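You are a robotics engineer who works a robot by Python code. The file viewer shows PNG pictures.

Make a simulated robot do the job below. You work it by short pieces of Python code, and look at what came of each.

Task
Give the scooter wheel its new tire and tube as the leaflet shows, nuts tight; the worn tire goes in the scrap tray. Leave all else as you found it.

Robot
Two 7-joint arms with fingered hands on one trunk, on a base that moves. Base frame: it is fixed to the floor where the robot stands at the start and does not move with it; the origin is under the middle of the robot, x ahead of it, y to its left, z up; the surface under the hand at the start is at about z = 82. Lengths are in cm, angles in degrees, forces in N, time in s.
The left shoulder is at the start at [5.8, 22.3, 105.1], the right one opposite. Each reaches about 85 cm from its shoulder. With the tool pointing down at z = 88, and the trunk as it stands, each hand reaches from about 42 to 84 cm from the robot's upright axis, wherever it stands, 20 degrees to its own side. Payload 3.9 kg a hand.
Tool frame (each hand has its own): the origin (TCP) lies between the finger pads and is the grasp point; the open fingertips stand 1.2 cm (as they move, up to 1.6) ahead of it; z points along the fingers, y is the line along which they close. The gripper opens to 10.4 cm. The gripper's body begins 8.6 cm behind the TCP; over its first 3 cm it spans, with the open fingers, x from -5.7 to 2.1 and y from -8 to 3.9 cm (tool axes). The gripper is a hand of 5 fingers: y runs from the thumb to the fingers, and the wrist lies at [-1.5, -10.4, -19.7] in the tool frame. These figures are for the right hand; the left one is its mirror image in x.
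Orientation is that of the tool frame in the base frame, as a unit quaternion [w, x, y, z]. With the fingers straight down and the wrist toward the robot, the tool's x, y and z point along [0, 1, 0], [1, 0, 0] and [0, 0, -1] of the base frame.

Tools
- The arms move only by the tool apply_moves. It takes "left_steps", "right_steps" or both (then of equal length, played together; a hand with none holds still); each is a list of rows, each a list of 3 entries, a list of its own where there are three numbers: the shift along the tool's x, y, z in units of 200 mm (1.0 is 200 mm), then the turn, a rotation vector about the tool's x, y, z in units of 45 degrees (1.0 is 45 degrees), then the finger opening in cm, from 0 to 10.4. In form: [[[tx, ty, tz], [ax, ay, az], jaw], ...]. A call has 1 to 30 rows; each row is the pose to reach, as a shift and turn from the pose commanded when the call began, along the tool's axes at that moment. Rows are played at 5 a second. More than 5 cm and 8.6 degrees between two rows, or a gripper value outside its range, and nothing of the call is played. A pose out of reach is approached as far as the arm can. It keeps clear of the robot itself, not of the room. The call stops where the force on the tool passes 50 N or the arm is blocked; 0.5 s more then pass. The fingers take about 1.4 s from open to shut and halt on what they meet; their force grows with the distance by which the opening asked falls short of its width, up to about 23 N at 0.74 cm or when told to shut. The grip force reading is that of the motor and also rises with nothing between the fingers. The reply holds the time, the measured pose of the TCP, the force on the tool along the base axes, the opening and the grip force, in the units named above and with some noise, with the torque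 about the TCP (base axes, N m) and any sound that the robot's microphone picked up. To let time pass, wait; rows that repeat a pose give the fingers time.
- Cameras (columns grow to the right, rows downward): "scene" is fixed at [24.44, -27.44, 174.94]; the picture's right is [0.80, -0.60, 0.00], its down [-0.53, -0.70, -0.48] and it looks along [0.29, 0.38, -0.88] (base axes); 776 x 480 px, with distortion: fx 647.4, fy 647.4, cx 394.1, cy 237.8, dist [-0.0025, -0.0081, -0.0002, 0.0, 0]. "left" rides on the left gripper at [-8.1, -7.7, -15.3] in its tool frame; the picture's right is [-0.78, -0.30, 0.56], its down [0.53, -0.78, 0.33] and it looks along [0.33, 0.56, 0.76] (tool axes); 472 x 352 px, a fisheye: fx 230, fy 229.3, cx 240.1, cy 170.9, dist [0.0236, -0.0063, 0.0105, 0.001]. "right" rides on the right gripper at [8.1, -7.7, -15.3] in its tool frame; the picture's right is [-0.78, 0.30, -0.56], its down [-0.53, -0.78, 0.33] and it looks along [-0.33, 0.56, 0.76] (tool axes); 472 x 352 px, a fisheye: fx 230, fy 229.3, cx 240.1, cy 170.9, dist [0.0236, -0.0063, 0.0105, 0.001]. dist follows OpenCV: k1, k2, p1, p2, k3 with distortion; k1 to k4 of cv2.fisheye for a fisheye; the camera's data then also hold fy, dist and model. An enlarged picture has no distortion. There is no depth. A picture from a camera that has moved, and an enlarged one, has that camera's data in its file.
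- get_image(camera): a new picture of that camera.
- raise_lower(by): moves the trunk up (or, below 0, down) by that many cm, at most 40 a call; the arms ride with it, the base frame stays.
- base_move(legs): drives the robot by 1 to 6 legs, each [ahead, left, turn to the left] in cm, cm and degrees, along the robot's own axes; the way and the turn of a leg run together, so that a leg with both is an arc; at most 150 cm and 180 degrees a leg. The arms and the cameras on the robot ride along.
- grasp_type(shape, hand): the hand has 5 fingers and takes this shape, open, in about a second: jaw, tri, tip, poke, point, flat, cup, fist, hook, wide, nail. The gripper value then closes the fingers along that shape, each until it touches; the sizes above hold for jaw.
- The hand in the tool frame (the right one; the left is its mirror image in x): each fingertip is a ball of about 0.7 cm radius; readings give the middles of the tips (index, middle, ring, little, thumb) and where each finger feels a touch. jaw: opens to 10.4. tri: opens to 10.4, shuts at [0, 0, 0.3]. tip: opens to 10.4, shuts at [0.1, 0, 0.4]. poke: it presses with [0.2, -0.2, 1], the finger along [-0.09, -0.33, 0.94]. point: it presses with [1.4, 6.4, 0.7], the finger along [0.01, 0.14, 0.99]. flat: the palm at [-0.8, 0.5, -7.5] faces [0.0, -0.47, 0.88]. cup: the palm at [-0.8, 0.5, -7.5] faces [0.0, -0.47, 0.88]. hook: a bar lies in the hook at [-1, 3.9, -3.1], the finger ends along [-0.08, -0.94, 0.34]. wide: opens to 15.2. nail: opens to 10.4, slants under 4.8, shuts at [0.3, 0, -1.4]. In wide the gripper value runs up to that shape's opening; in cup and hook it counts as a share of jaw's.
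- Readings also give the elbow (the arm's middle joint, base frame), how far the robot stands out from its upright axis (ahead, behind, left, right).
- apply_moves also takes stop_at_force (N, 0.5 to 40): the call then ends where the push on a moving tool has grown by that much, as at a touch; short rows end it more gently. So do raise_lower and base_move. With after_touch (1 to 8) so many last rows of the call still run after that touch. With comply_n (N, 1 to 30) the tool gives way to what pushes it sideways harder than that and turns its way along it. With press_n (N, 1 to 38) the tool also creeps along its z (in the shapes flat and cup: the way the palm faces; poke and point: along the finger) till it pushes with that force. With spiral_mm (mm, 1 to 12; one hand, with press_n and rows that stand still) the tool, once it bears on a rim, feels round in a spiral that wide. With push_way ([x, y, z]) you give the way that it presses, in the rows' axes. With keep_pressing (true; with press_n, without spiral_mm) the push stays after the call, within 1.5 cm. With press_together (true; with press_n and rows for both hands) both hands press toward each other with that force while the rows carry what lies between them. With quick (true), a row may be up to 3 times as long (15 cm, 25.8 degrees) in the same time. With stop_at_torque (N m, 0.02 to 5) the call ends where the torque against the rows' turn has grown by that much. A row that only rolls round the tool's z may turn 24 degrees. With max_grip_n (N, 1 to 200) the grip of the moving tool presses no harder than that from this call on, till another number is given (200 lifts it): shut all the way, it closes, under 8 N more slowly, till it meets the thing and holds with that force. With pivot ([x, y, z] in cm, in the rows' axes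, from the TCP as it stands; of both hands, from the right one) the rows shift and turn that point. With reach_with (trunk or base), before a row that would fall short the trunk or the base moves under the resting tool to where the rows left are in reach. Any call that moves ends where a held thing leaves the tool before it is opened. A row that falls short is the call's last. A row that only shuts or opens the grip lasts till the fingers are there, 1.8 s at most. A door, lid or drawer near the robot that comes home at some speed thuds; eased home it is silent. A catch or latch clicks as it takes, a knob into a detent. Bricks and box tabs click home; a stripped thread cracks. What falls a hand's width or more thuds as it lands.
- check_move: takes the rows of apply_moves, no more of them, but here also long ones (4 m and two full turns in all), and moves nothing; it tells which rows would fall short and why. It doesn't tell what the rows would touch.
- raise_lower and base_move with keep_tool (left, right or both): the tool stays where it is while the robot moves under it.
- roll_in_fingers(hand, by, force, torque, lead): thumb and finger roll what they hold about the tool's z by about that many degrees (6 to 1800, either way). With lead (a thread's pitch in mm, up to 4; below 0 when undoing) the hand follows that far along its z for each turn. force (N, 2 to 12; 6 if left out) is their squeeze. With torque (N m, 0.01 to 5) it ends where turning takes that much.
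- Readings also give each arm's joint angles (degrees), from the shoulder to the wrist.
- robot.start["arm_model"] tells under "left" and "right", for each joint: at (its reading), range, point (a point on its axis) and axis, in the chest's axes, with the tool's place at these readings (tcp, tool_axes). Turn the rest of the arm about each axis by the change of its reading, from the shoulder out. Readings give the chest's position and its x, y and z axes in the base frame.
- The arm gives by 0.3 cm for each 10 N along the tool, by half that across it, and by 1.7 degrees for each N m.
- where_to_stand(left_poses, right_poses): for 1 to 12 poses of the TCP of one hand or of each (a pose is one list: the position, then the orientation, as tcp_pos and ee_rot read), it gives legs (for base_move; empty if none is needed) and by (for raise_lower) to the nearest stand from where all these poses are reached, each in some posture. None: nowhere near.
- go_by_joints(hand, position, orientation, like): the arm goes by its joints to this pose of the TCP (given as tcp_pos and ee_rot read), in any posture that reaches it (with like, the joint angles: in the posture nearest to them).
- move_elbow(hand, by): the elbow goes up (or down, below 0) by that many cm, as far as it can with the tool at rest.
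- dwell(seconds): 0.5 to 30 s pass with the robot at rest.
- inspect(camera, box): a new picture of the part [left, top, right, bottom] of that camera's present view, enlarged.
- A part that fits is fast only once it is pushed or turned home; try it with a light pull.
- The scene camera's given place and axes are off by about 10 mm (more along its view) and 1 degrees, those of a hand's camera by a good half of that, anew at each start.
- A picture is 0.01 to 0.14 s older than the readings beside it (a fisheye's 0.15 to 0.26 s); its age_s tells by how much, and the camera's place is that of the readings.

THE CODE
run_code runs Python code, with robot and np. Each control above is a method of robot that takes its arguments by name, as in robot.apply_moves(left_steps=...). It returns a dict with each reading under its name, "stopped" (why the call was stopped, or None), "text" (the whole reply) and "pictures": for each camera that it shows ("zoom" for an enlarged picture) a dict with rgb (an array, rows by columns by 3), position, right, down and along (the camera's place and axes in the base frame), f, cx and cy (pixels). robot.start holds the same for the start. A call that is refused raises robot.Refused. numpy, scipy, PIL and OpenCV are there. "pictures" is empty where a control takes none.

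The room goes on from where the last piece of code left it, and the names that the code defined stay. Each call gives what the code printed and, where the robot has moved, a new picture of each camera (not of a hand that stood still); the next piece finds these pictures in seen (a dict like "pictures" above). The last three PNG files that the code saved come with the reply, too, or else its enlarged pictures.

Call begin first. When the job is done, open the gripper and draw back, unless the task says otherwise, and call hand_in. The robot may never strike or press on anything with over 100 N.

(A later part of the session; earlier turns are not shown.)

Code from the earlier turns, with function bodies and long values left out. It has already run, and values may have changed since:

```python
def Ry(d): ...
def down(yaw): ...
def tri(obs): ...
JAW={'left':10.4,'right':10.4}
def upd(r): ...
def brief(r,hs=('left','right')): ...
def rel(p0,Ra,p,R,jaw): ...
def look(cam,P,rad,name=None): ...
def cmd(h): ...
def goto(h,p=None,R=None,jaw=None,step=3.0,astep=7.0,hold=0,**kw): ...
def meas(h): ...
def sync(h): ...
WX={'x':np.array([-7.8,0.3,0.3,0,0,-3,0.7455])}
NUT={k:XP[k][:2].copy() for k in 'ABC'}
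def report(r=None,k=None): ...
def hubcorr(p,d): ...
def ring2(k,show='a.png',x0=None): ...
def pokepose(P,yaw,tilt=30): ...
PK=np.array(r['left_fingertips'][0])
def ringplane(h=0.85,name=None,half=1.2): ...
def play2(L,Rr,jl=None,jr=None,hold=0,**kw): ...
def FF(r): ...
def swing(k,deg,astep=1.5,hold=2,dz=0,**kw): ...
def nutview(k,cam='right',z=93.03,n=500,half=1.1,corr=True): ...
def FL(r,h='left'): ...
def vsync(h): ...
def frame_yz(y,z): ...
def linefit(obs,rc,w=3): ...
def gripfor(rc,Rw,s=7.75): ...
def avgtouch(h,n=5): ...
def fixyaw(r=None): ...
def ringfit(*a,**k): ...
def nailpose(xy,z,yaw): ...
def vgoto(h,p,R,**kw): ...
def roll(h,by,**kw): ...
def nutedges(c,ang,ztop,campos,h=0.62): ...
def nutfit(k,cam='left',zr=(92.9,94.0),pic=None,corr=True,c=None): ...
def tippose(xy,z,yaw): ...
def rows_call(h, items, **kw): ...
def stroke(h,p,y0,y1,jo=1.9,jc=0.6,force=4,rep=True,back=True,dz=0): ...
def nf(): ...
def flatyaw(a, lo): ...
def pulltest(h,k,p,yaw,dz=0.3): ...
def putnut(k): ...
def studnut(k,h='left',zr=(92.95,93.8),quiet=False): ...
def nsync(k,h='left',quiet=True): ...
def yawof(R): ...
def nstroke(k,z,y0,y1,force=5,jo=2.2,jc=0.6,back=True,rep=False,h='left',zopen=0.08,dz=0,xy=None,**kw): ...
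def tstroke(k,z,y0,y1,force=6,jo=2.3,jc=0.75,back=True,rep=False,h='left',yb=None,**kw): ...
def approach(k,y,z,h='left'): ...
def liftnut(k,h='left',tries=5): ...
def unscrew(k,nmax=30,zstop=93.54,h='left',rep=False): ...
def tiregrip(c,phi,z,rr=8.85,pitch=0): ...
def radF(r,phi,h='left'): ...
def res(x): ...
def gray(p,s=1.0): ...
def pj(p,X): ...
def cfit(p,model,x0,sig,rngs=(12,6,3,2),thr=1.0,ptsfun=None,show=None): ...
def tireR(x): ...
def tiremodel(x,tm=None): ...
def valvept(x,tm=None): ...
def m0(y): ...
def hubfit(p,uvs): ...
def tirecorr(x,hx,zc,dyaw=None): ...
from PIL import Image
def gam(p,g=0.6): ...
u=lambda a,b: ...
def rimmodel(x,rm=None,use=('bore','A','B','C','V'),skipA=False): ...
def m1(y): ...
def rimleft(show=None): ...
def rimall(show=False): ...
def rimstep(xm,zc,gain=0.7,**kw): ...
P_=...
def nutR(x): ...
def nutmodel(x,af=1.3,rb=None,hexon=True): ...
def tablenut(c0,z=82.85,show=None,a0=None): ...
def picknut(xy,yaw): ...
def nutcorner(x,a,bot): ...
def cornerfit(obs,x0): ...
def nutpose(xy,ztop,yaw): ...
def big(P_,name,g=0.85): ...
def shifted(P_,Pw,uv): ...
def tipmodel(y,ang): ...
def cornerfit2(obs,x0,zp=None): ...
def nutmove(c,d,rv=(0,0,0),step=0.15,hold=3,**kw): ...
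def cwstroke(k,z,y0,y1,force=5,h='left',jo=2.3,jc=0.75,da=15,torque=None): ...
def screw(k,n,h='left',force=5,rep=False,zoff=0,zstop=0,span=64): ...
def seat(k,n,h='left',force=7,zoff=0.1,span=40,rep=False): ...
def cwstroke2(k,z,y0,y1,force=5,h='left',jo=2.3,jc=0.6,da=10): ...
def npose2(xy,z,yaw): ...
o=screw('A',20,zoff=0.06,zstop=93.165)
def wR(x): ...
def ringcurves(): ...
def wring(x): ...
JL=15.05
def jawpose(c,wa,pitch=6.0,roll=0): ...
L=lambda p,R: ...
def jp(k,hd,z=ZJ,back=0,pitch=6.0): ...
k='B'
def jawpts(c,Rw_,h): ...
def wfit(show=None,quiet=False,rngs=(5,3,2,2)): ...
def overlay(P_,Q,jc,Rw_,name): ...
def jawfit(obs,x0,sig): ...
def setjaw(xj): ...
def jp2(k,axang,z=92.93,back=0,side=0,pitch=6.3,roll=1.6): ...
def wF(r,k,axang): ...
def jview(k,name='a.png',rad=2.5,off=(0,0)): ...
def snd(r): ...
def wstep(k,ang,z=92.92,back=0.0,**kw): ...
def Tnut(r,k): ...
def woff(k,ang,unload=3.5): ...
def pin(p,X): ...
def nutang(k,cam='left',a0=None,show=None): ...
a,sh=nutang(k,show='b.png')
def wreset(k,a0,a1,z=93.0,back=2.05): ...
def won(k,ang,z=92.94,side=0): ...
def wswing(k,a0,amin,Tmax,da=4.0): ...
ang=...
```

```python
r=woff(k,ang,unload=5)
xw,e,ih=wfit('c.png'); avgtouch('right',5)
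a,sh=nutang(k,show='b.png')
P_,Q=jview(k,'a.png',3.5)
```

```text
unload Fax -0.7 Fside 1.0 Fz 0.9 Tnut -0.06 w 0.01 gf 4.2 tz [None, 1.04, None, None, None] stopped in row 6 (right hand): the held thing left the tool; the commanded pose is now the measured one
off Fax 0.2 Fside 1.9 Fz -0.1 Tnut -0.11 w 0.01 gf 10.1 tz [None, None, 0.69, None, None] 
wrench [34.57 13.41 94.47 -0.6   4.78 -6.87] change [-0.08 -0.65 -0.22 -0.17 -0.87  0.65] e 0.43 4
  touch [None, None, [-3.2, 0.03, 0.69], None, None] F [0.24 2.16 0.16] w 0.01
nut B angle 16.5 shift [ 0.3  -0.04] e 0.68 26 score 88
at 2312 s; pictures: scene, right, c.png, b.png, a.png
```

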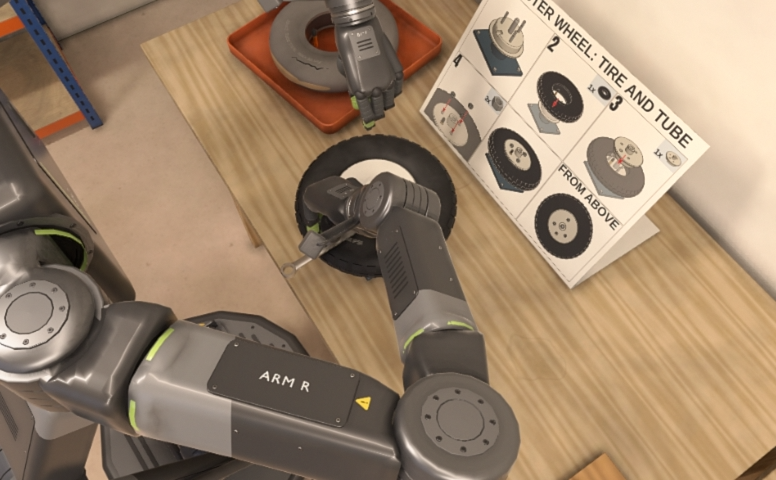

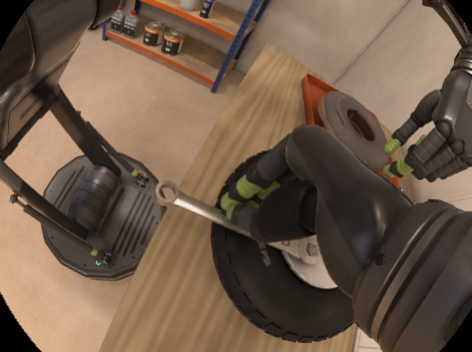

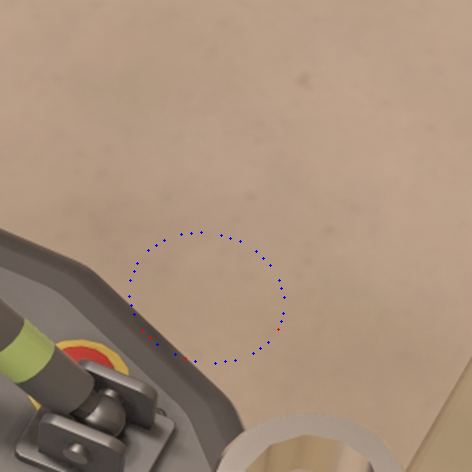

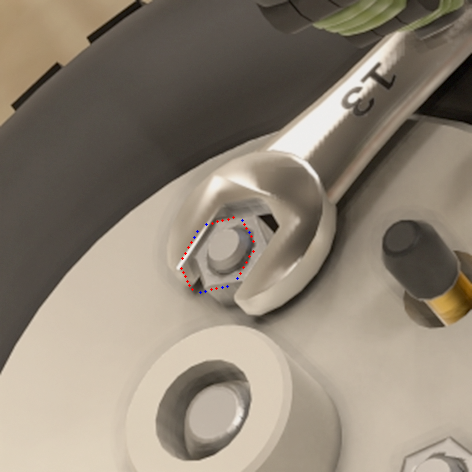

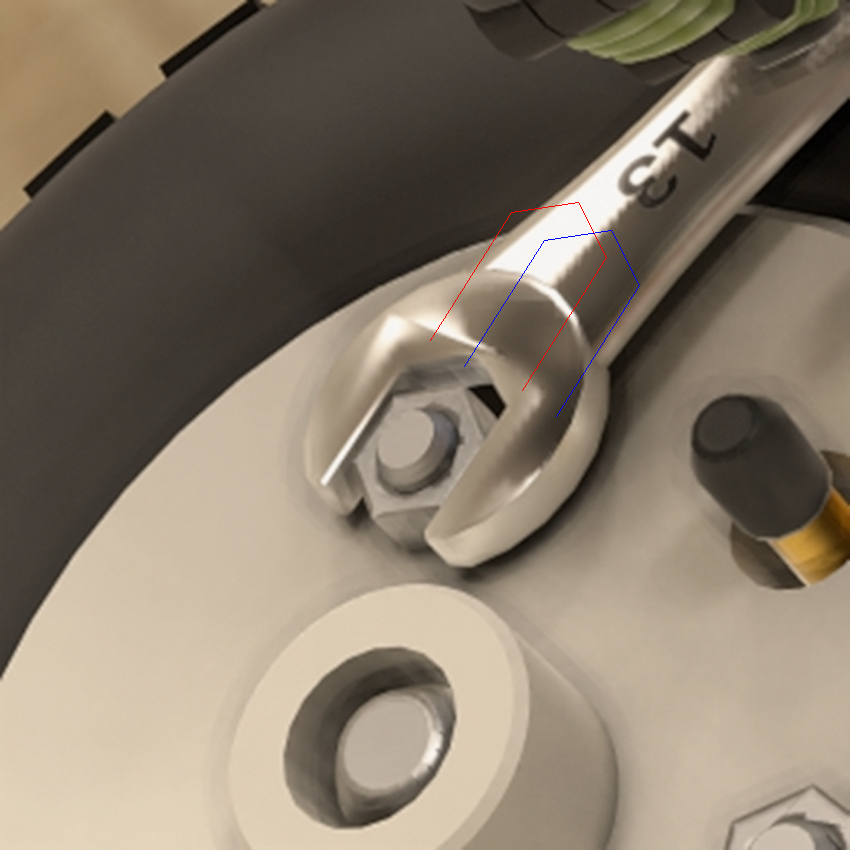

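```python
r=robot.dwell(seconds=0.6); brief(r); print(r['right_mean force'],r['right_fingertips'],r['right_touch'])
pm,Rm=meas('right'); print([np.round(pm+Rm@np.array(t),2) for t in r['right_fingertips']])
A1=look('left',[44,11.5,93],9); big(A1,'a.png')
A2=look('right',[43,11,92.5],9); big(A2,'b.png')
A3=look('scene',[42,11,92.5],9,'c.png')
```

```text
left pos [57.9  24.   99.93] z [ 0.     0.002 -1.   ] yaw -105.1 F [-0.1, 0.1, 0.3] T [0.0, 0.0, -0.02] w 2.9 gf 0.0 J [87.0, 21.5, -94.5, 79.3, 118.5, -60.5, -56.7]
right pos [42.24 13.38 94.15] z [-0.215  0.055 -0.975] yaw 86.9 F [0.4, 2.2, 0.2] T [0.04, 0.02, 0.03] w 0.01 gf 10.0 J [86.7, 56.0, -109.9, 117.0, 114.5, -42.8, -41.0]
t 2315.1 stopped None ['right_touch: [-, -, [-3.2, -0.03, 0.73], -, -]']
[0.34, 1.92, 0.29] [[0.72, 0.25, 0.44], [-1.15, 0.15, 0.41], [-2.86, 0.25, 0.0], [-4.27, 0.07, -1.13], [-0.12, -0.29, 0.23]] [None, None, [-3.2, -0.03, 0.73], None, None]
[array([41.47, 13.67, 93.85]), array([43.3 , 13.49, 93.46]), array([45.06, 13.49, 93.5 ]), array([46.67, 13.18, 94.28]), array([42.31, 13.08, 93.84])]
at 2319 s; pictures: scene, a.png, b.png, c.png
```

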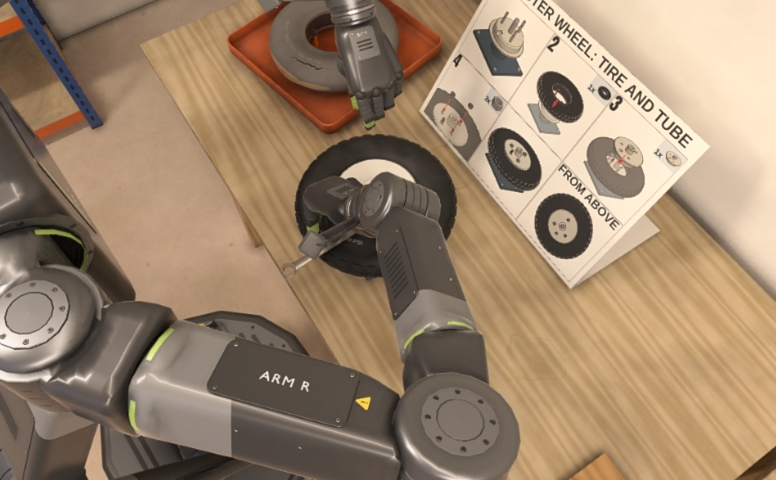

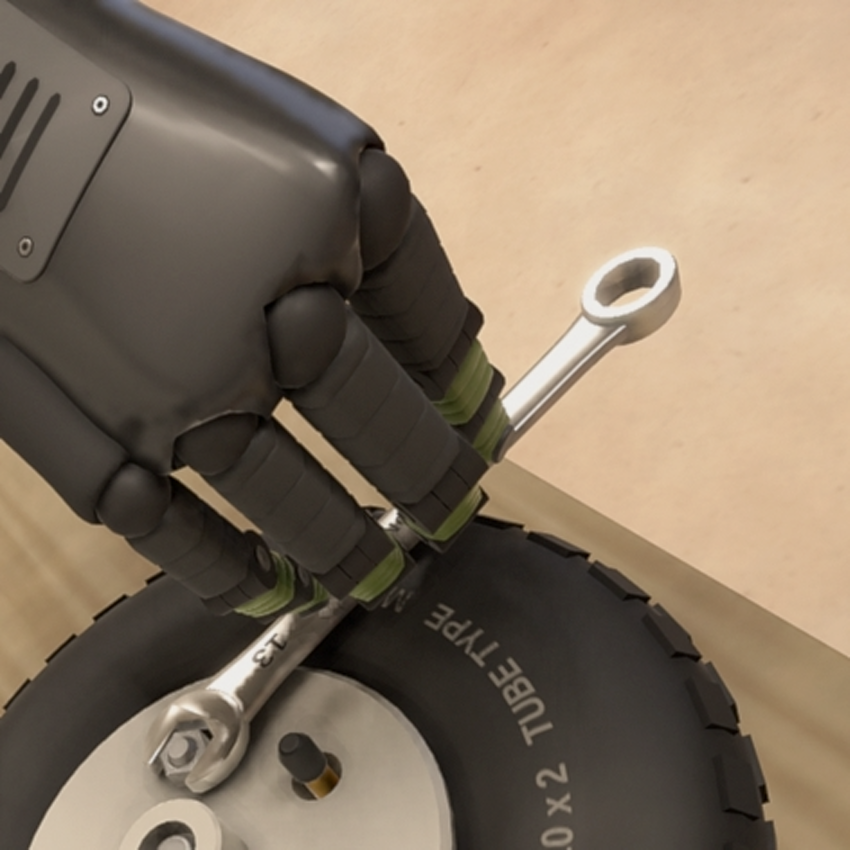

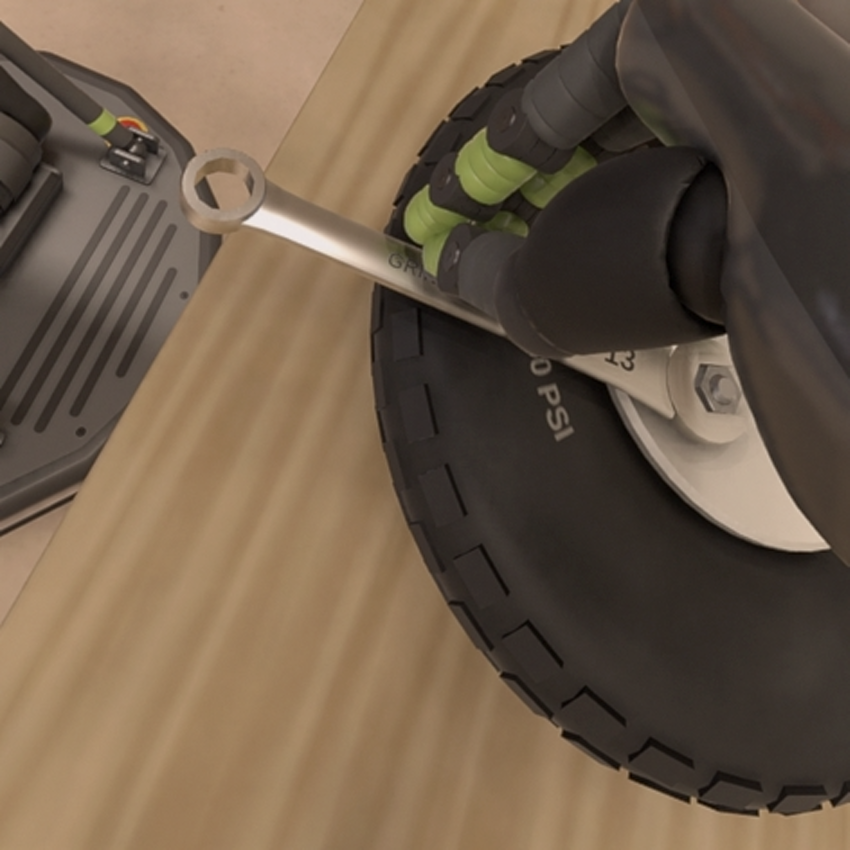

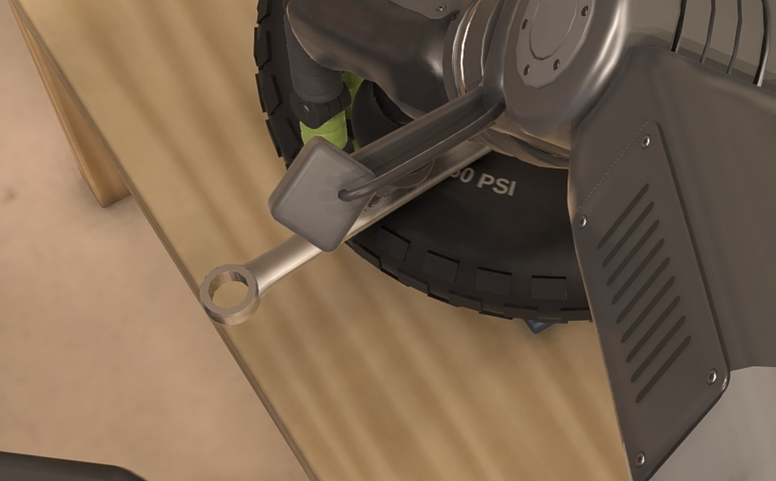

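```python
Rg_,res_=tri([(A1,*u(626,285)),(A2,*u(224,186)),(A3,228,292)]); print('ring top',Rg_,res_)
d=np.r_[NUT['B'][:2],0]-Rg_*[1,1,0]; print(np.linalg.norm(d),np.degrees(np.arctan2(d[1],d[0])))
xw,e,n,N_=cfit((Wp:=look('right',Rg_,2.0)),wring,[*Rg_[:2],Rg_[2]-0.44,0,0,np.degrees(np.arctan2(d[1],d[0]))],[1,1,0.3,5,5,5],rngs=(10,5,3,2),thr=0.5,show='a.png'); print(xw,e,n, 'jaw',xw[:3]+wR(xw)@[JL,0,0])
p_,R_=pokepose(np.array([50.3,12.7,93.8]),-70,30); print(p_,R_,PK)
def hull(h,p,R,closed=True):
    xs=np.linspace(-5.8,2.4,5)*(1 if h=='right' else -1); P=[]
    for z,(y0,y1) in ((-2,(-3,3)),(-5,(-4.5,4)),(-8,(-5.5,3.5)),(-11,(-7,1)),(-14,(-10,-2))):
        for x_ in xs:
            for y_ in np.linspace(y0,y1,4): P.append([x_,y_,z])
    sg=1 if h=='right' else -1
    for c,rr in (([-1.5*sg,-10.4,-19.7],5),([8.1*sg,-7.7,-15.3],2.2)):
        for v in np.vstack([np.eye(3),-np.eye(3)]): P.append(np.array(c)+rr*v)
    return np.array(P)@R.T+p
from scipy.spatial.distance import cdist
HRt=hull('right',*meas('right'))
for yaw in (-130,-110,-90,-70):
    for tilt in (0,15,30):
        p_,R_=pokepose(np.array([50.3,12.7,93.8]),yaw,tilt); Hl=hull('left',p_,R_)
        print(yaw,tilt,'clear %.1f'%cdist(Hl,HRt).min(),'low %.1f'%Hl[:,2].min(),'z',np.round(R_[:,2],2),'finger',np.round(R_@[0.09,-0.33,0.94],2))
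```

```text
ring top [36.224 12.786 92.592] [0.12, 0.04, 0.13]
15.346328866984784 -0.606588541606367
[36.259 12.762 92.455  1.383 -1.857 -0.83 ] 0.12975768242860436 33 jaw [51.3   12.544 92.943]
[50.405 12.909 94.019] [[ 0.94   0.296  0.171]
 [ 0.342 -0.814 -0.47 ]
 [ 0.     0.5   -0.866]] [-0.17  0.03  0.27]
-130 0 clear 1.0 low 96.1 z [ 0.  0. -1.] finger [ 0.28  0.19 -0.94]
-130 15 clear 0.9 low 95.2 z [-0.17 -0.2  -0.97] finger [ 0.12 -0.   -0.99]
-130 30 clear 0.8 low 94.3 z [-0.32 -0.38 -0.87] finger [-0.05 -0.2  -0.98]
-110 0 clear 1.1 low 96.1 z [ 0.  0. -1.] finger [ 0.2   0.28 -0.94]
-110 15 clear 0.7 low 95.2 z [-0.09 -0.24 -0.97] finger [ 0.11  0.04 -0.99]
-110 30 clear 0.7 low 94.3 z [-0.17 -0.47 -0.87] finger [ 0.02 -0.2  -0.98]
-90 0 clear 1.2 low 96.1 z [ 0.  0. -1.] finger [ 0.09  0.33 -0.94]
-90 15 clear 0.6 low 95.2 z [ 0.   -0.26 -0.97] finger [ 0.09  0.08 -0.99]
-90 30 clear 0.3 low 94.3 z [ 0.   -0.5  -0.87] finger [ 0.09 -0.18 -0.98]
-70 0 clear 1.0 low 96.1 z [ 0.  0. -1.] finger [-0.03  0.34 -0.94]
-70 15 clear 0.5 low 95.2 z [ 0.09 -0.24 -0.97] finger [ 0.06  0.1  -0.99]
-70 30 clear 0.7 low 94.3 z [ 0.17 -0.47 -0.87] finger [ 0.15 -0.14 -0.98]
at 2322 s; pictures: a.png
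```

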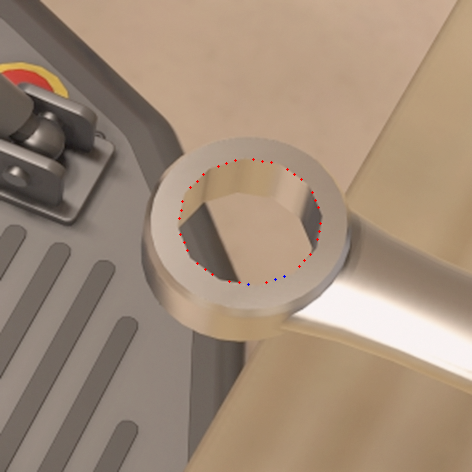

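```python
PB=np.array([50.2,12.6,93.78])
def pokelean(P,yaw,tilt,lean):
    p_,R_=pokepose(np.array(P),yaw,tilt); R2=Ry(lean)@R_
    return np.array(P)-R2@np.array(PK),R2
def hullP(p,R):
    P=[[0.1,y_,z] for y_,z in ((0,0),(0.6,-1.5),(1.3,-3))]+[[-0.7,1.3,-3],[-0.9,2,-5]]
    for z,(y0,y1) in ((-5,(-4.5,4)),(-8,(-5.5,3.5)),(-11,(-7,1)),(-14,(-10,-2))):
        for x_ in np.linspace(-2.3,5.8,5):
            for y_ in np.linspace(y0,y1,4): P.append([x_,y_,z])
    for c,rr in (([1.5,-10.4,-19.7],5),([-8.1,-7.7,-15.3],2.2)):
        for v in np.vstack([np.eye(3),-np.eye(3)]): P.append(np.array(c)+rr*v)
    return np.array(P)@R.T+p
def hullR(p,R):
    P=[]
    for z,(y0,y1) in ((-1,(-1,2)),(-3,(-3.5,3.5)),(-5,(-4.5,4)),(-8,(-5.5,3.5)),(-11,(-7,1)),(-14,(-10,-2))):
        for x_ in np.linspace(-5.4,2.4,8):
            for y_ in np.linspace(y0,y1,8): P.append([x_,y_,z])
    for c,rr in (([-1.5,-10.4,-19.7],5),([8.1,-7.7,-15.3],2.2)):
        for v in np.vstack([np.eye(3),-np.eye(3)]): P.append(np.array(c)+rr*v)
    return np.array(P)@R.T+p
HRt=hullR(*meas('right'))
for yaw in (-120,-105,-90):
    for tilt in (20,30,40):
        for lean in (15,25):
            p_,R_=pokelean(PB,yaw,tilt,lean); Hl=hullP(p_,R_); D=cdist(Hl,HRt)
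            t=robot.check_move(left_steps=[rel(*cmd('left'),p_,R_,0)])['text'].split('\n')[0][:40]
            print(yaw,tilt,lean,'clear body %.1f tip %.1f'%(D[5:].min(),D[:5].min()),'low %.1f'%Hl[5:,2].min(),t)
```

```text
-120 20 15 clear body 0.4 tip 2.1 low 94.9 every row is in reach
-120 20 25 clear body 1.1 tip 2.7 low 93.4 every row is in reach
-120 30 15 clear body 0.8 tip 2.4 low 93.8 every row is in reach
-120 30 25 clear body 1.8 tip 2.9 low 92.3 every row is in reach
-120 40 15 clear body 1.1 tip 2.7 low 92.6 every row is in reach
-120 40 25 clear body 2.2 tip 2.9 low 91.2 every row is in reach
-105 20 15 clear body 0.3 tip 2.1 low 95.2 every row is in reach
-105 20 25 clear body 1.4 tip 2.7 low 93.8 every row is in reach
-105 30 15 clear body 0.5 tip 2.2 low 94.1 every row is in reach
-105 30 25 clear body 1.7 tip 2.8 low 92.7 every row is in reach
-105 40 15 clear body 0.7 tip 2.4 low 92.9 every row is in reach
-105 40 25 clear body 1.9 tip 2.8 low 91.6 every row is in reach
-90 20 15 clear body 0.8 tip 2.2 low 95.5 every row is in reach
-90 20 25 clear body 1.6 tip 2.8 low 94.3 every row is in reach
-90 30 15 clear body 0.3 tip 2.0 low 94.5 every row is in reach
-90 30 25 clear body 1.0 tip 2.7 low 93.3 every row is in reach
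-90 40 15 clear body 0.9 tip 2.1 low 93.3 every row is in reach
-90 40 25 clear body 1.0 tip 2.7 low 92.3 every row is in reach
at 2328 s; pictures: scene
```

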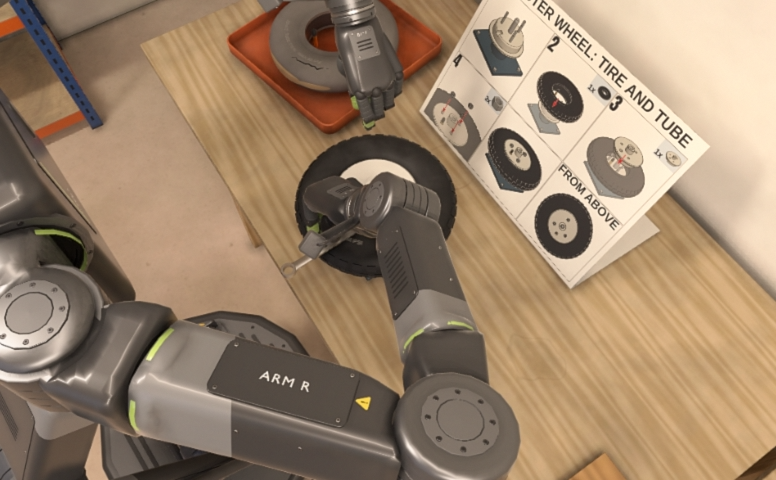

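```python
r=goto('left',np.array([60,24,102.]),down(-105),hold=1)
r=robot.grasp_type(shape='poke',hand='left'); upd(r); sync('left'); print(r['left_fingertips'],JAW)
JAW['left']=0
pP,RP=pokelean(PB,-105,22,27)
ft=np.array(r['left_fingertips']); print(np.round(ft@RP.T+pP,1))
dirb=np.array([0.55,0.35,0.76]); dirb/=np.linalg.norm(dirb)
r=goto('left',pP+8*dirb,RP,step=1.0,astep=4,hold=1,stop_at_force=3); print(r['stopped'])
r=goto('left',pP+3.5*dirb,RP,step=0.5,hold=2,stop_at_force=2.5); print(r['stopped'],r['left_fingertips'],r['right_mean force'],r['right_touch'])
A1=look('left',[50,12.6,96],8); big(A1,'a.png')
A3=look('scene',[52,14,98],12,'c.png')
```

```text
[[-0.26, 0.51, 0.42], [0.92, -0.34, -4.23], [2.49, -0.73, -5.08], [3.84, -0.84, -5.71], [-1.12, 0.0, -3.82]] {'left': 2.6, 'right': 0}
[[50.  12.1 93.9]
 [53.4 14.3 96.7]
 [55.2 14.5 96.5]
 [56.7 14.5 96.3]
 [51.5 14.4 97.4]]
None
None [[-0.19, 0.06, 0.34], [0.98, -0.36, -4.64], [2.51, -0.68, -5.52], [3.72, -0.86, -6.05], [-0.63, -0.29, -4.13]] [-0.34, 2.07, 0.13] [None, None, [-3.22, 0.02, 0.73], None, None]
at 2342 s; pictures: scene, left, a.png, c.png
```

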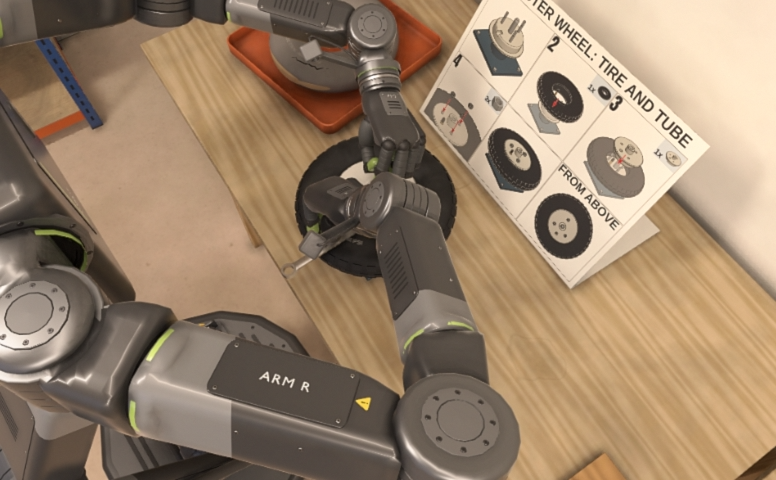

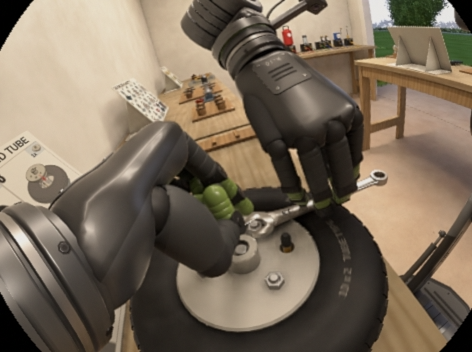

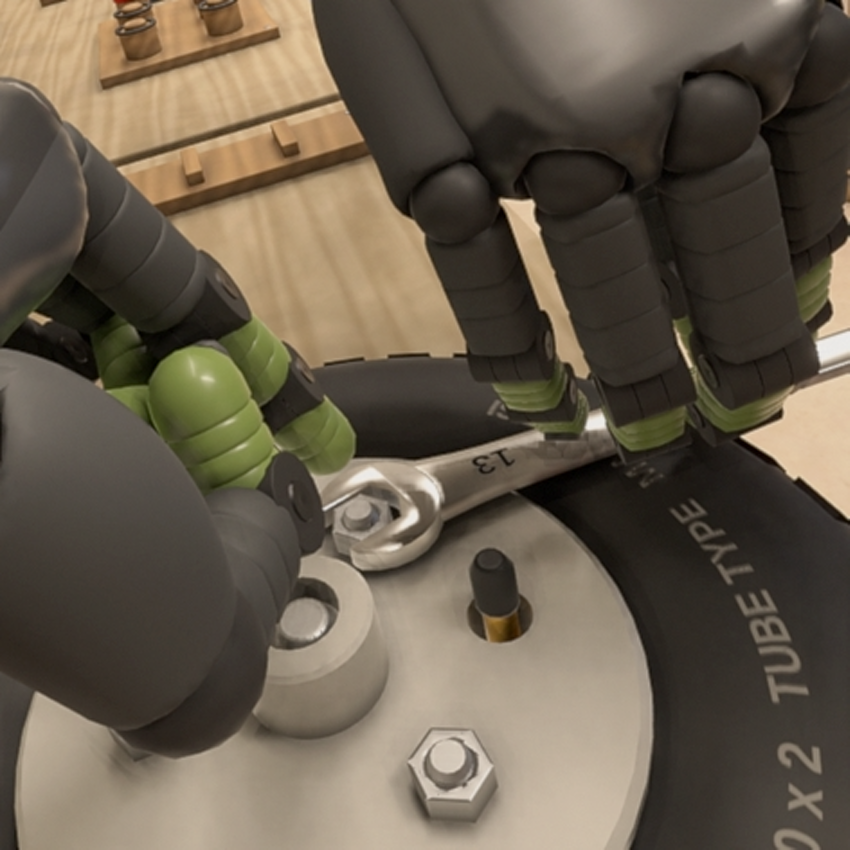

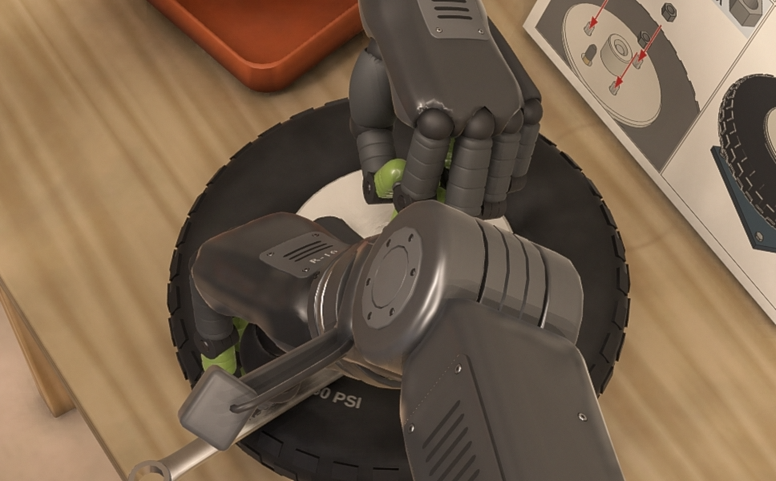

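```python
print(np.round(np.array([[-0.6,-3,-3],[-0.6,-3.5,-4.5],[1,1.5,-2.3],[2.5,1.2,-3]])@RP.T+pP,1))
pP,RP=pokelean([50.12,12.58,93.78],-105,22,24)
r=goto('left',pP+[0,0,1.0],RP,step=0.3,hold=3,stop_at_force=2.5); print(r['stopped'],r.get('left_touch'))
pm,Rm=meas('left'); print('ball',pm+Rm@np.array(PK))
A1=look('left',[50.3,12.6,93.5],3.5); big(A1,'a.png')
A2=look('right',[50.3,12.6,93.5],3.5); big(A2,'b.png')
```

```text
[[51.6 16.6 95.2]
 [52.4 17.6 96.1]
 [52.4 11.9 95.9]
 [54.1 12.  95.7]]
None None
ball [50.081 12.524 94.85 ]
at 2349 s; pictures: scene, left, a.png, b.png
```

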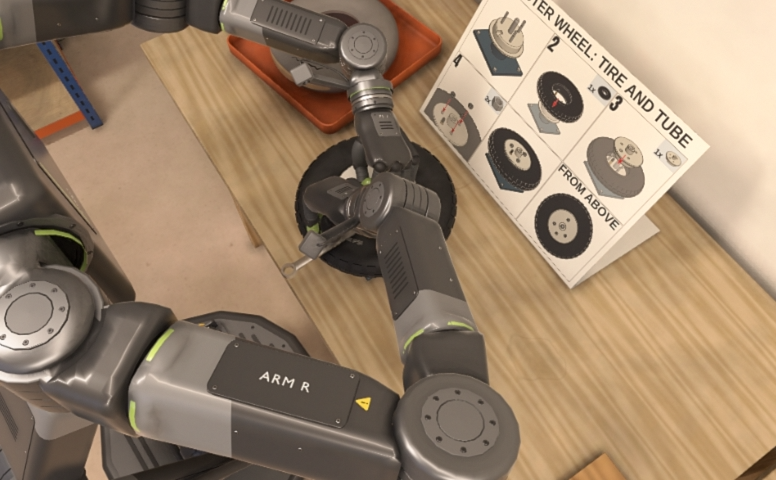

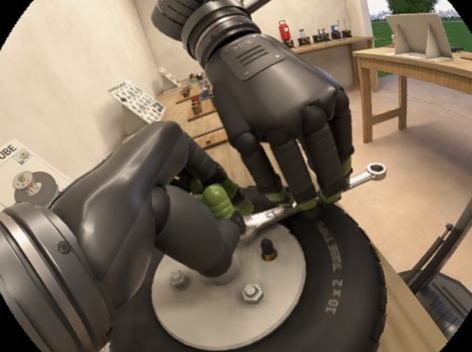

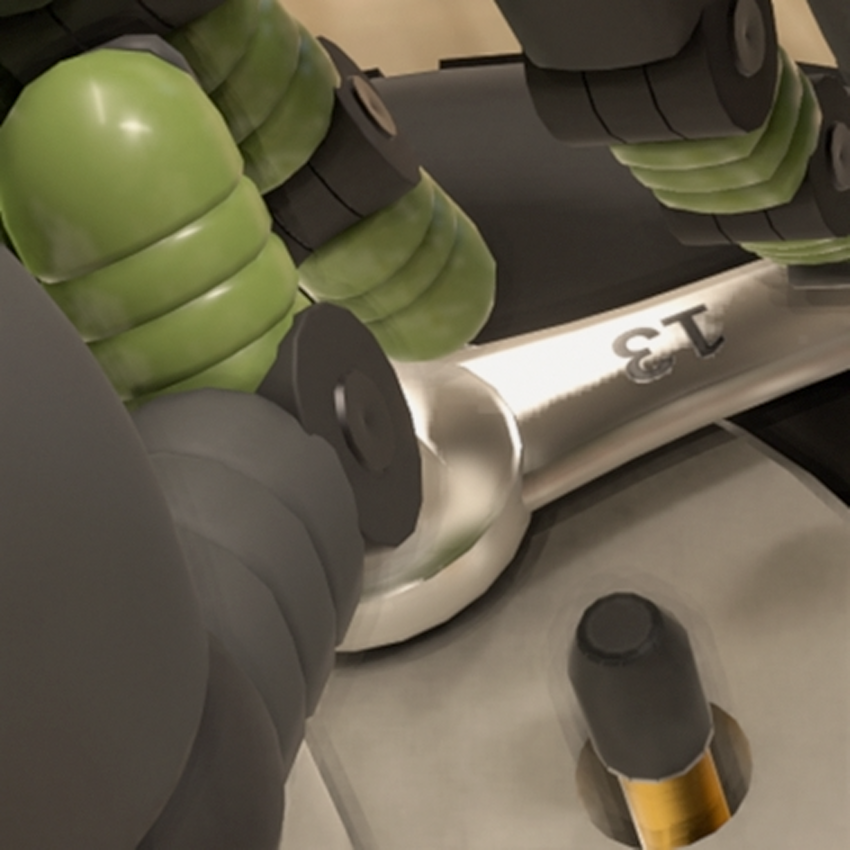

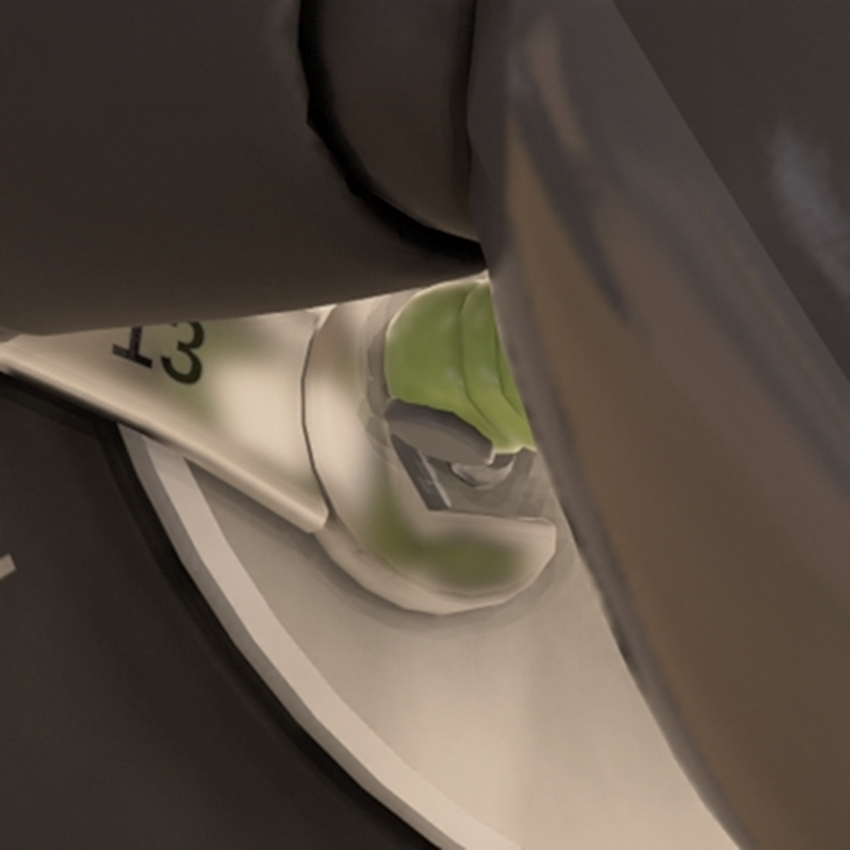

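```python
r=goto('left',pP+[-0.12,0.05,-0.3],RP,step=0.08,hold=2,stop_at_force=4); print(r['stopped'],r.get('left_touch'))
r=robot.dwell(seconds=0.6); upd(r); print(r['left_mean force'],r['right_mean force'],r.get('left_touch'),r.get('right_touch'))
pm,Rm=meas('left'); print('ball',pm+Rm@np.array(PK), [np.round(pm+Rm@np.array(t),2) for t in r['left_touch'] if t] if r.get('left_touch') else None)
A1=look('left',[50.3,12.6,93.5],3.5); big(A1,'a.png')
A2=look('right',[50.3,12.6,93.5],3.5); big(A2,'b.png')
```

```text
stopped in row 18 (left hand): the force on the tool changed by as much as was asked; the commanded pose now lies on the row's line, as far along as the tool got [[0.26, 0.3, 1.04], None, None, None, None]
[-0.04, -0.09, 0.02] [-0.39, 1.84, -0.07] None [None, None, [-3.21, -0.01, 0.77], None, None]
ball [50.067 12.488 93.752] None
at 2358 s; pictures: scene, left, a.png, b.png
```

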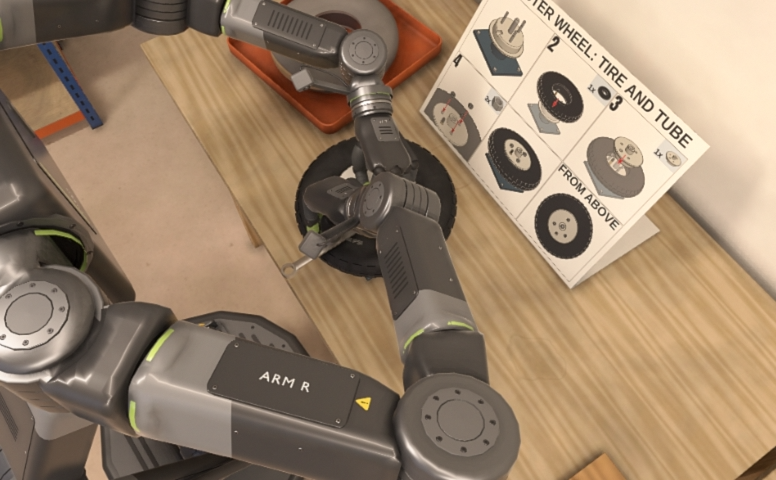

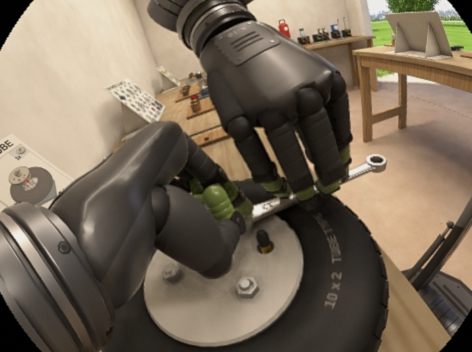

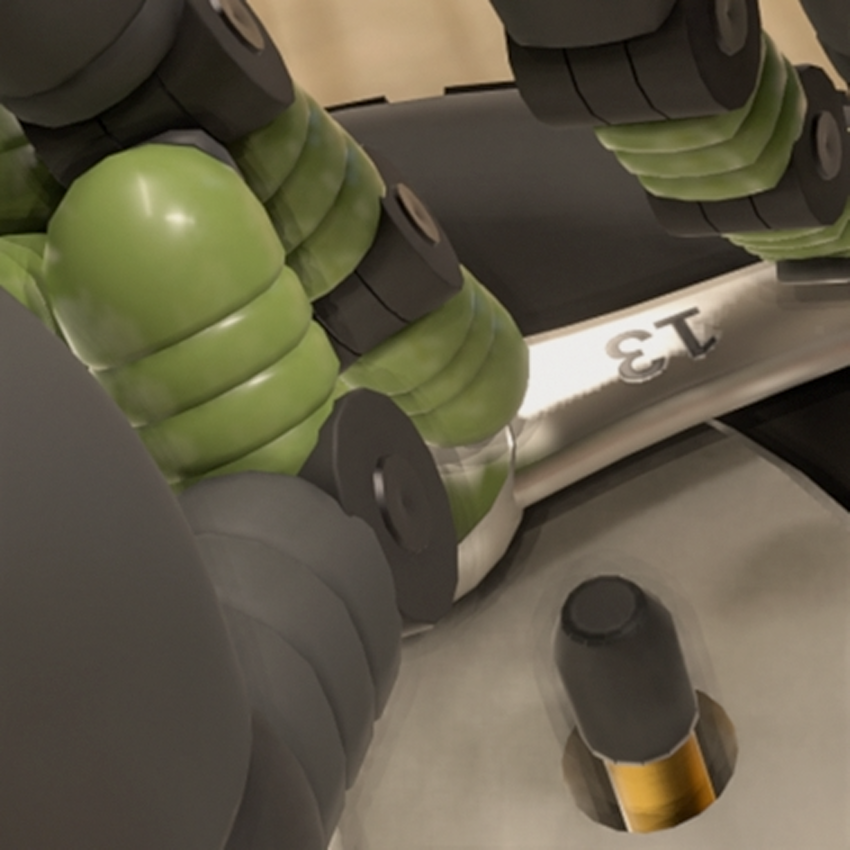

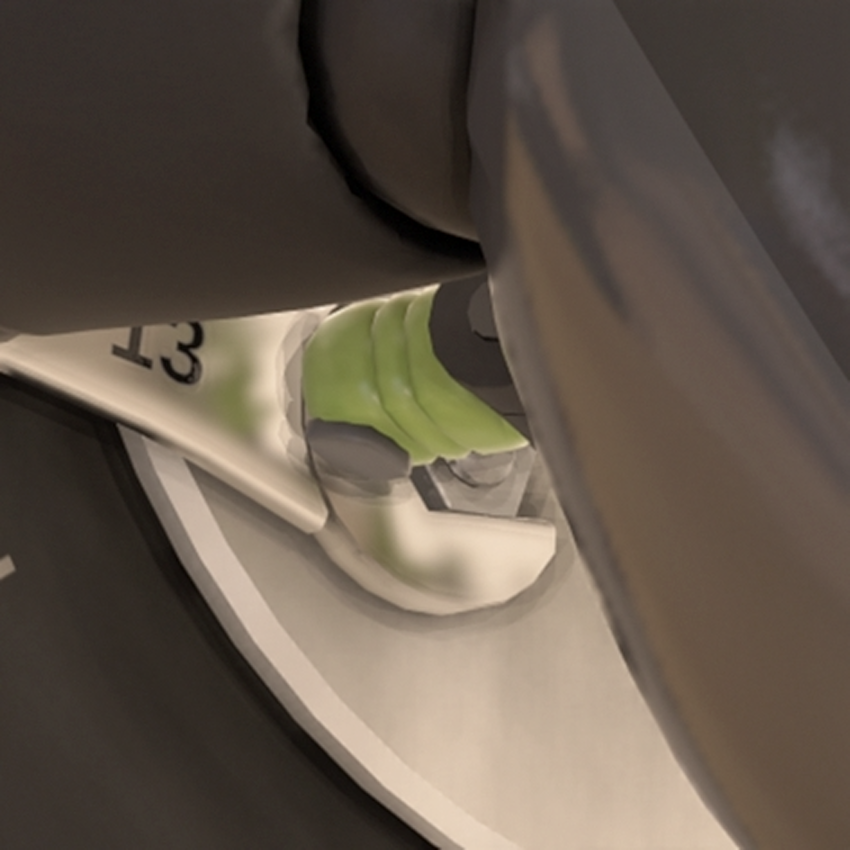

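```python
for i in range(6):
    p,R=cmd('left'); r=goto('left',p+[0,0,-0.08],R,hold=3); F=r['left_mean force']; print(F,r.get('left_touch'),r['right_wrist_force'],r.get('right_touch'))
    if F[2]>4.5: break
pm,Rm=meas('left'); print('ball',pm+Rm@np.array(PK), [np.round(pm+Rm@np.array(t),2) for t in r['left_touch'] if t] if r.get('left_touch') else None)
xw,e,n,N_=cfit((Wp:=look('right',xw[:3]+[0,0,.44],2.0)),wring,xw,[1,1,0.3,5,5,5],rngs=(10,5,3,2),thr=0.5,show='c.png'); print(xw,e,n, 'jaw',xw[:3]+wR(xw)@[JL,0,0])
A1=look('left',[50.3,12.6,93.5],3.5); big(A1,'a.png')
A2=look('right',[50.3,12.6,93.5],3.5); big(A2,'b.png')
```

```text
[0.61, -0.28, 2.0] [[0.24, 0.2, 0.93], None, None, None, None] [-0.1, 1.8, 0.5] [None, None, [-3.2, 0.03, 0.74], None, None]
[-0.16, 0.14, 3.06] [[0.33, 0.16, 0.89], None, None, None, None] [-0.4, 2.3, 0.6] [None, None, [-3.18, -0.02, 0.71], None, None]
[-0.22, -0.13, 4.33] [[0.18, 0.12, 0.9], None, None, None, None] [0.3, 1.9, 0.5] [None, None, [-3.18, -0.08, 0.64], None, None]
[-0.32, 0.72, 4.87] [[0.2, 0.28, 0.86], None, None, None, None] [-0.3, 1.5, -0.3] [None, None, [-3.18, -0.08, 0.66], None, None]
ball [50.018 12.633 93.572] [array([50.05, 12.1 , 93.06])]
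[36.264 12.662 92.538  0.682 -1.736 -0.97 ] 0.06397864250772226 34 jaw [51.305 12.407 92.994]
at 2368 s; pictures: scene, c.png, a.png, b.png
```

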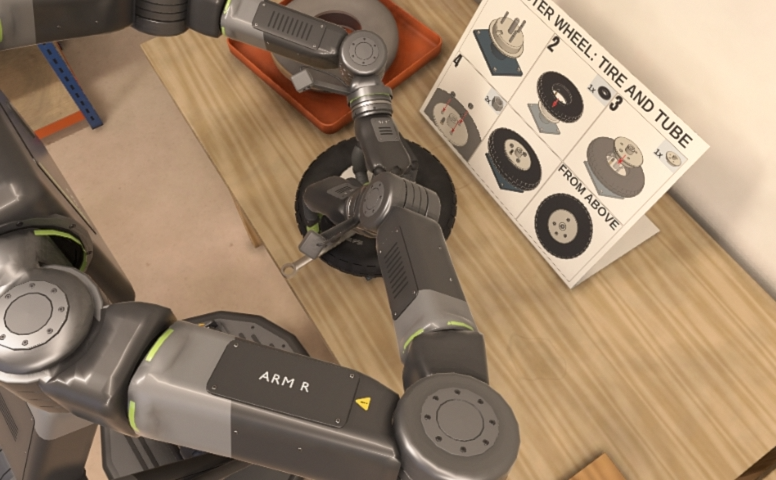

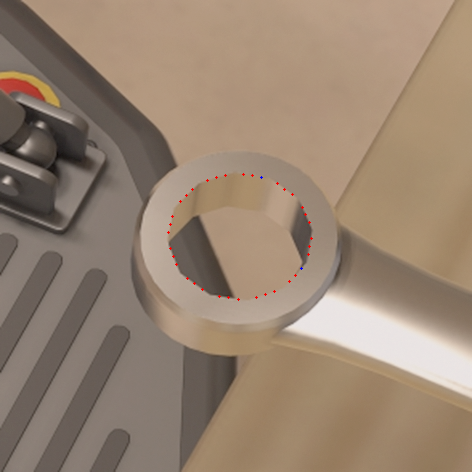

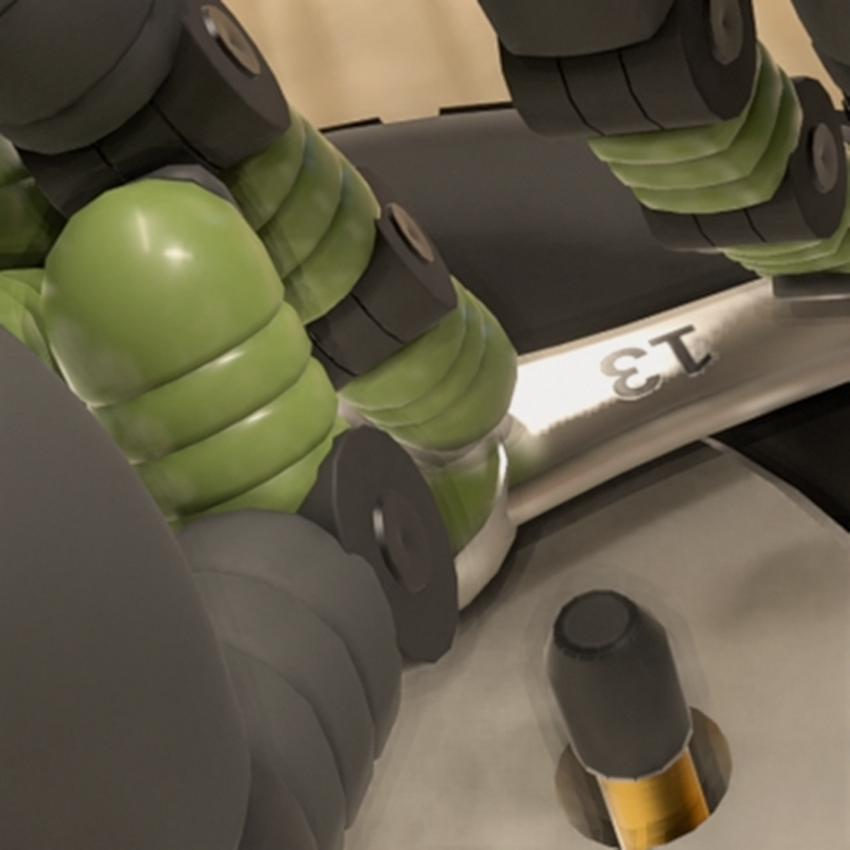

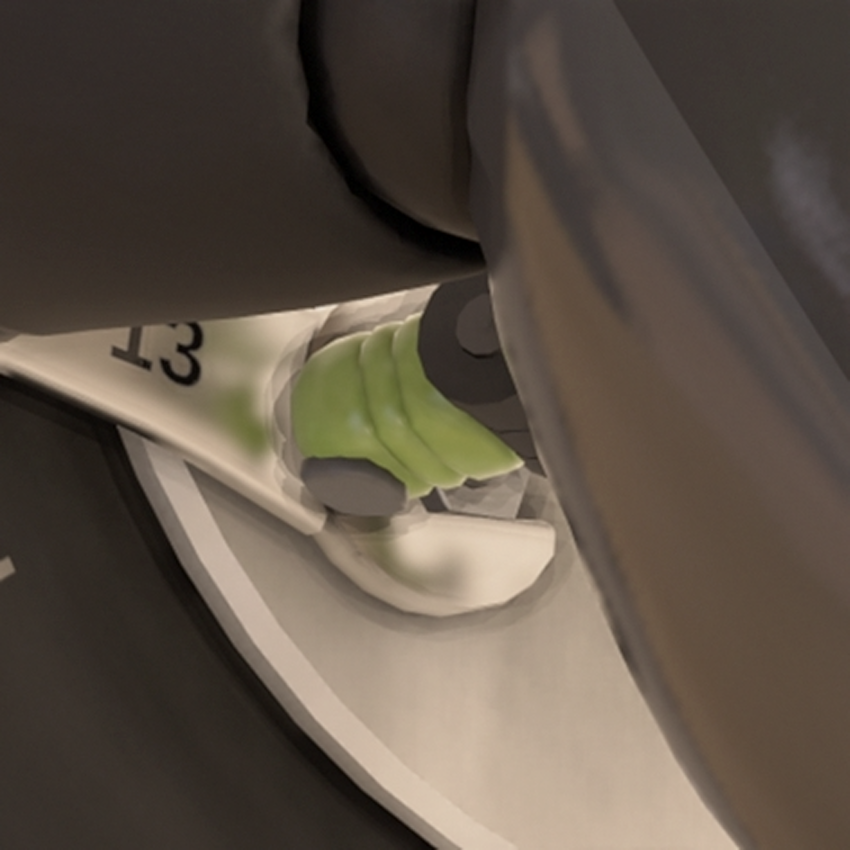

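```python
sync('right'); p,R=cmd('right')
r=goto('right',p+[0,0.25,0.5],R,step=0.1,hold=3); print(r['right_mean force'],r.get('right_touch'),r['left_wrist_force'])
def ringat(x0,show=None):
    P_=look('right',np.array(x0[:3])+[0,0,.44],2.0)
    g=gray(P_); gy,gx=np.gradient(g); X,T,_=wring(np.array(x0)); uv=pj(P_,X); t=pj(P_,X+.01*T)-uv; t/=np.linalg.norm(t,axis=1)[:,None]; best=[]
    for du in range(-70,71,2):
        for dv in range(-70,71,2):
            i=np.clip(np.round(uv+[du,dv]).astype(int),0,471); best.append((np.minimum(np.abs(-t[:,1]*gx[i[:,1],i[:,0]]+t[:,0]*gy[i[:,1],i[:,0]]),3).sum(),du,dv))
    _,du,dv=max(best); d=(x0[:3]-P_['position'])@P_['along']; x1=np.array(x0,float); x1[:3]+=(du*np.array(P_['right'])+dv*np.array(P_['down']))*d/P_['f']
    x,e,n,N_=cfit(P_,wring,x1,[1,1,0.3,5,3,3],rngs=(5,3,2,2),thr=0.5,show=show); print('ring',np.round(x,2),'e %.2f'%e,n); return x
xw=ringat(xw)
if xw[2]>92.1:
    r=goto('right',p+[-2.5,0,4.5],R,step=0.6,hold=1)
    r=robot.grasp_type(shape='tri',hand='right'); upd(r); sync('right')
    r=goto('right',None,None,jaw=1.2,hold=3)
    ft=np.mean([robot.dwell(seconds=0.5)['right_fingertips'] for i in range(3)],0); print(ft, r['left_wrist_force'])
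    xw=ringat(xw,'c.png')
```

```text
[0.09, -0.27, 0.1] None [-0.6, -0.7, 4.0]
ring [36.26 12.79 92.52  1.07 -1.69 -1.03] e 0.02 36
[[ 0.66  1.3   0.38]
 [-0.92  1.32  0.36]
 [-2.4  -0.77 -5.67]
 [-3.57 -0.8  -6.11]
 [-0.01 -1.46  0.2 ]] [-0.2, 0.3, 3.8]
ring [36.29 12.81 92.47  0.51 -1.66 -1.61] e 0.02 36
at 2379 s; pictures: scene, right, c.png
```

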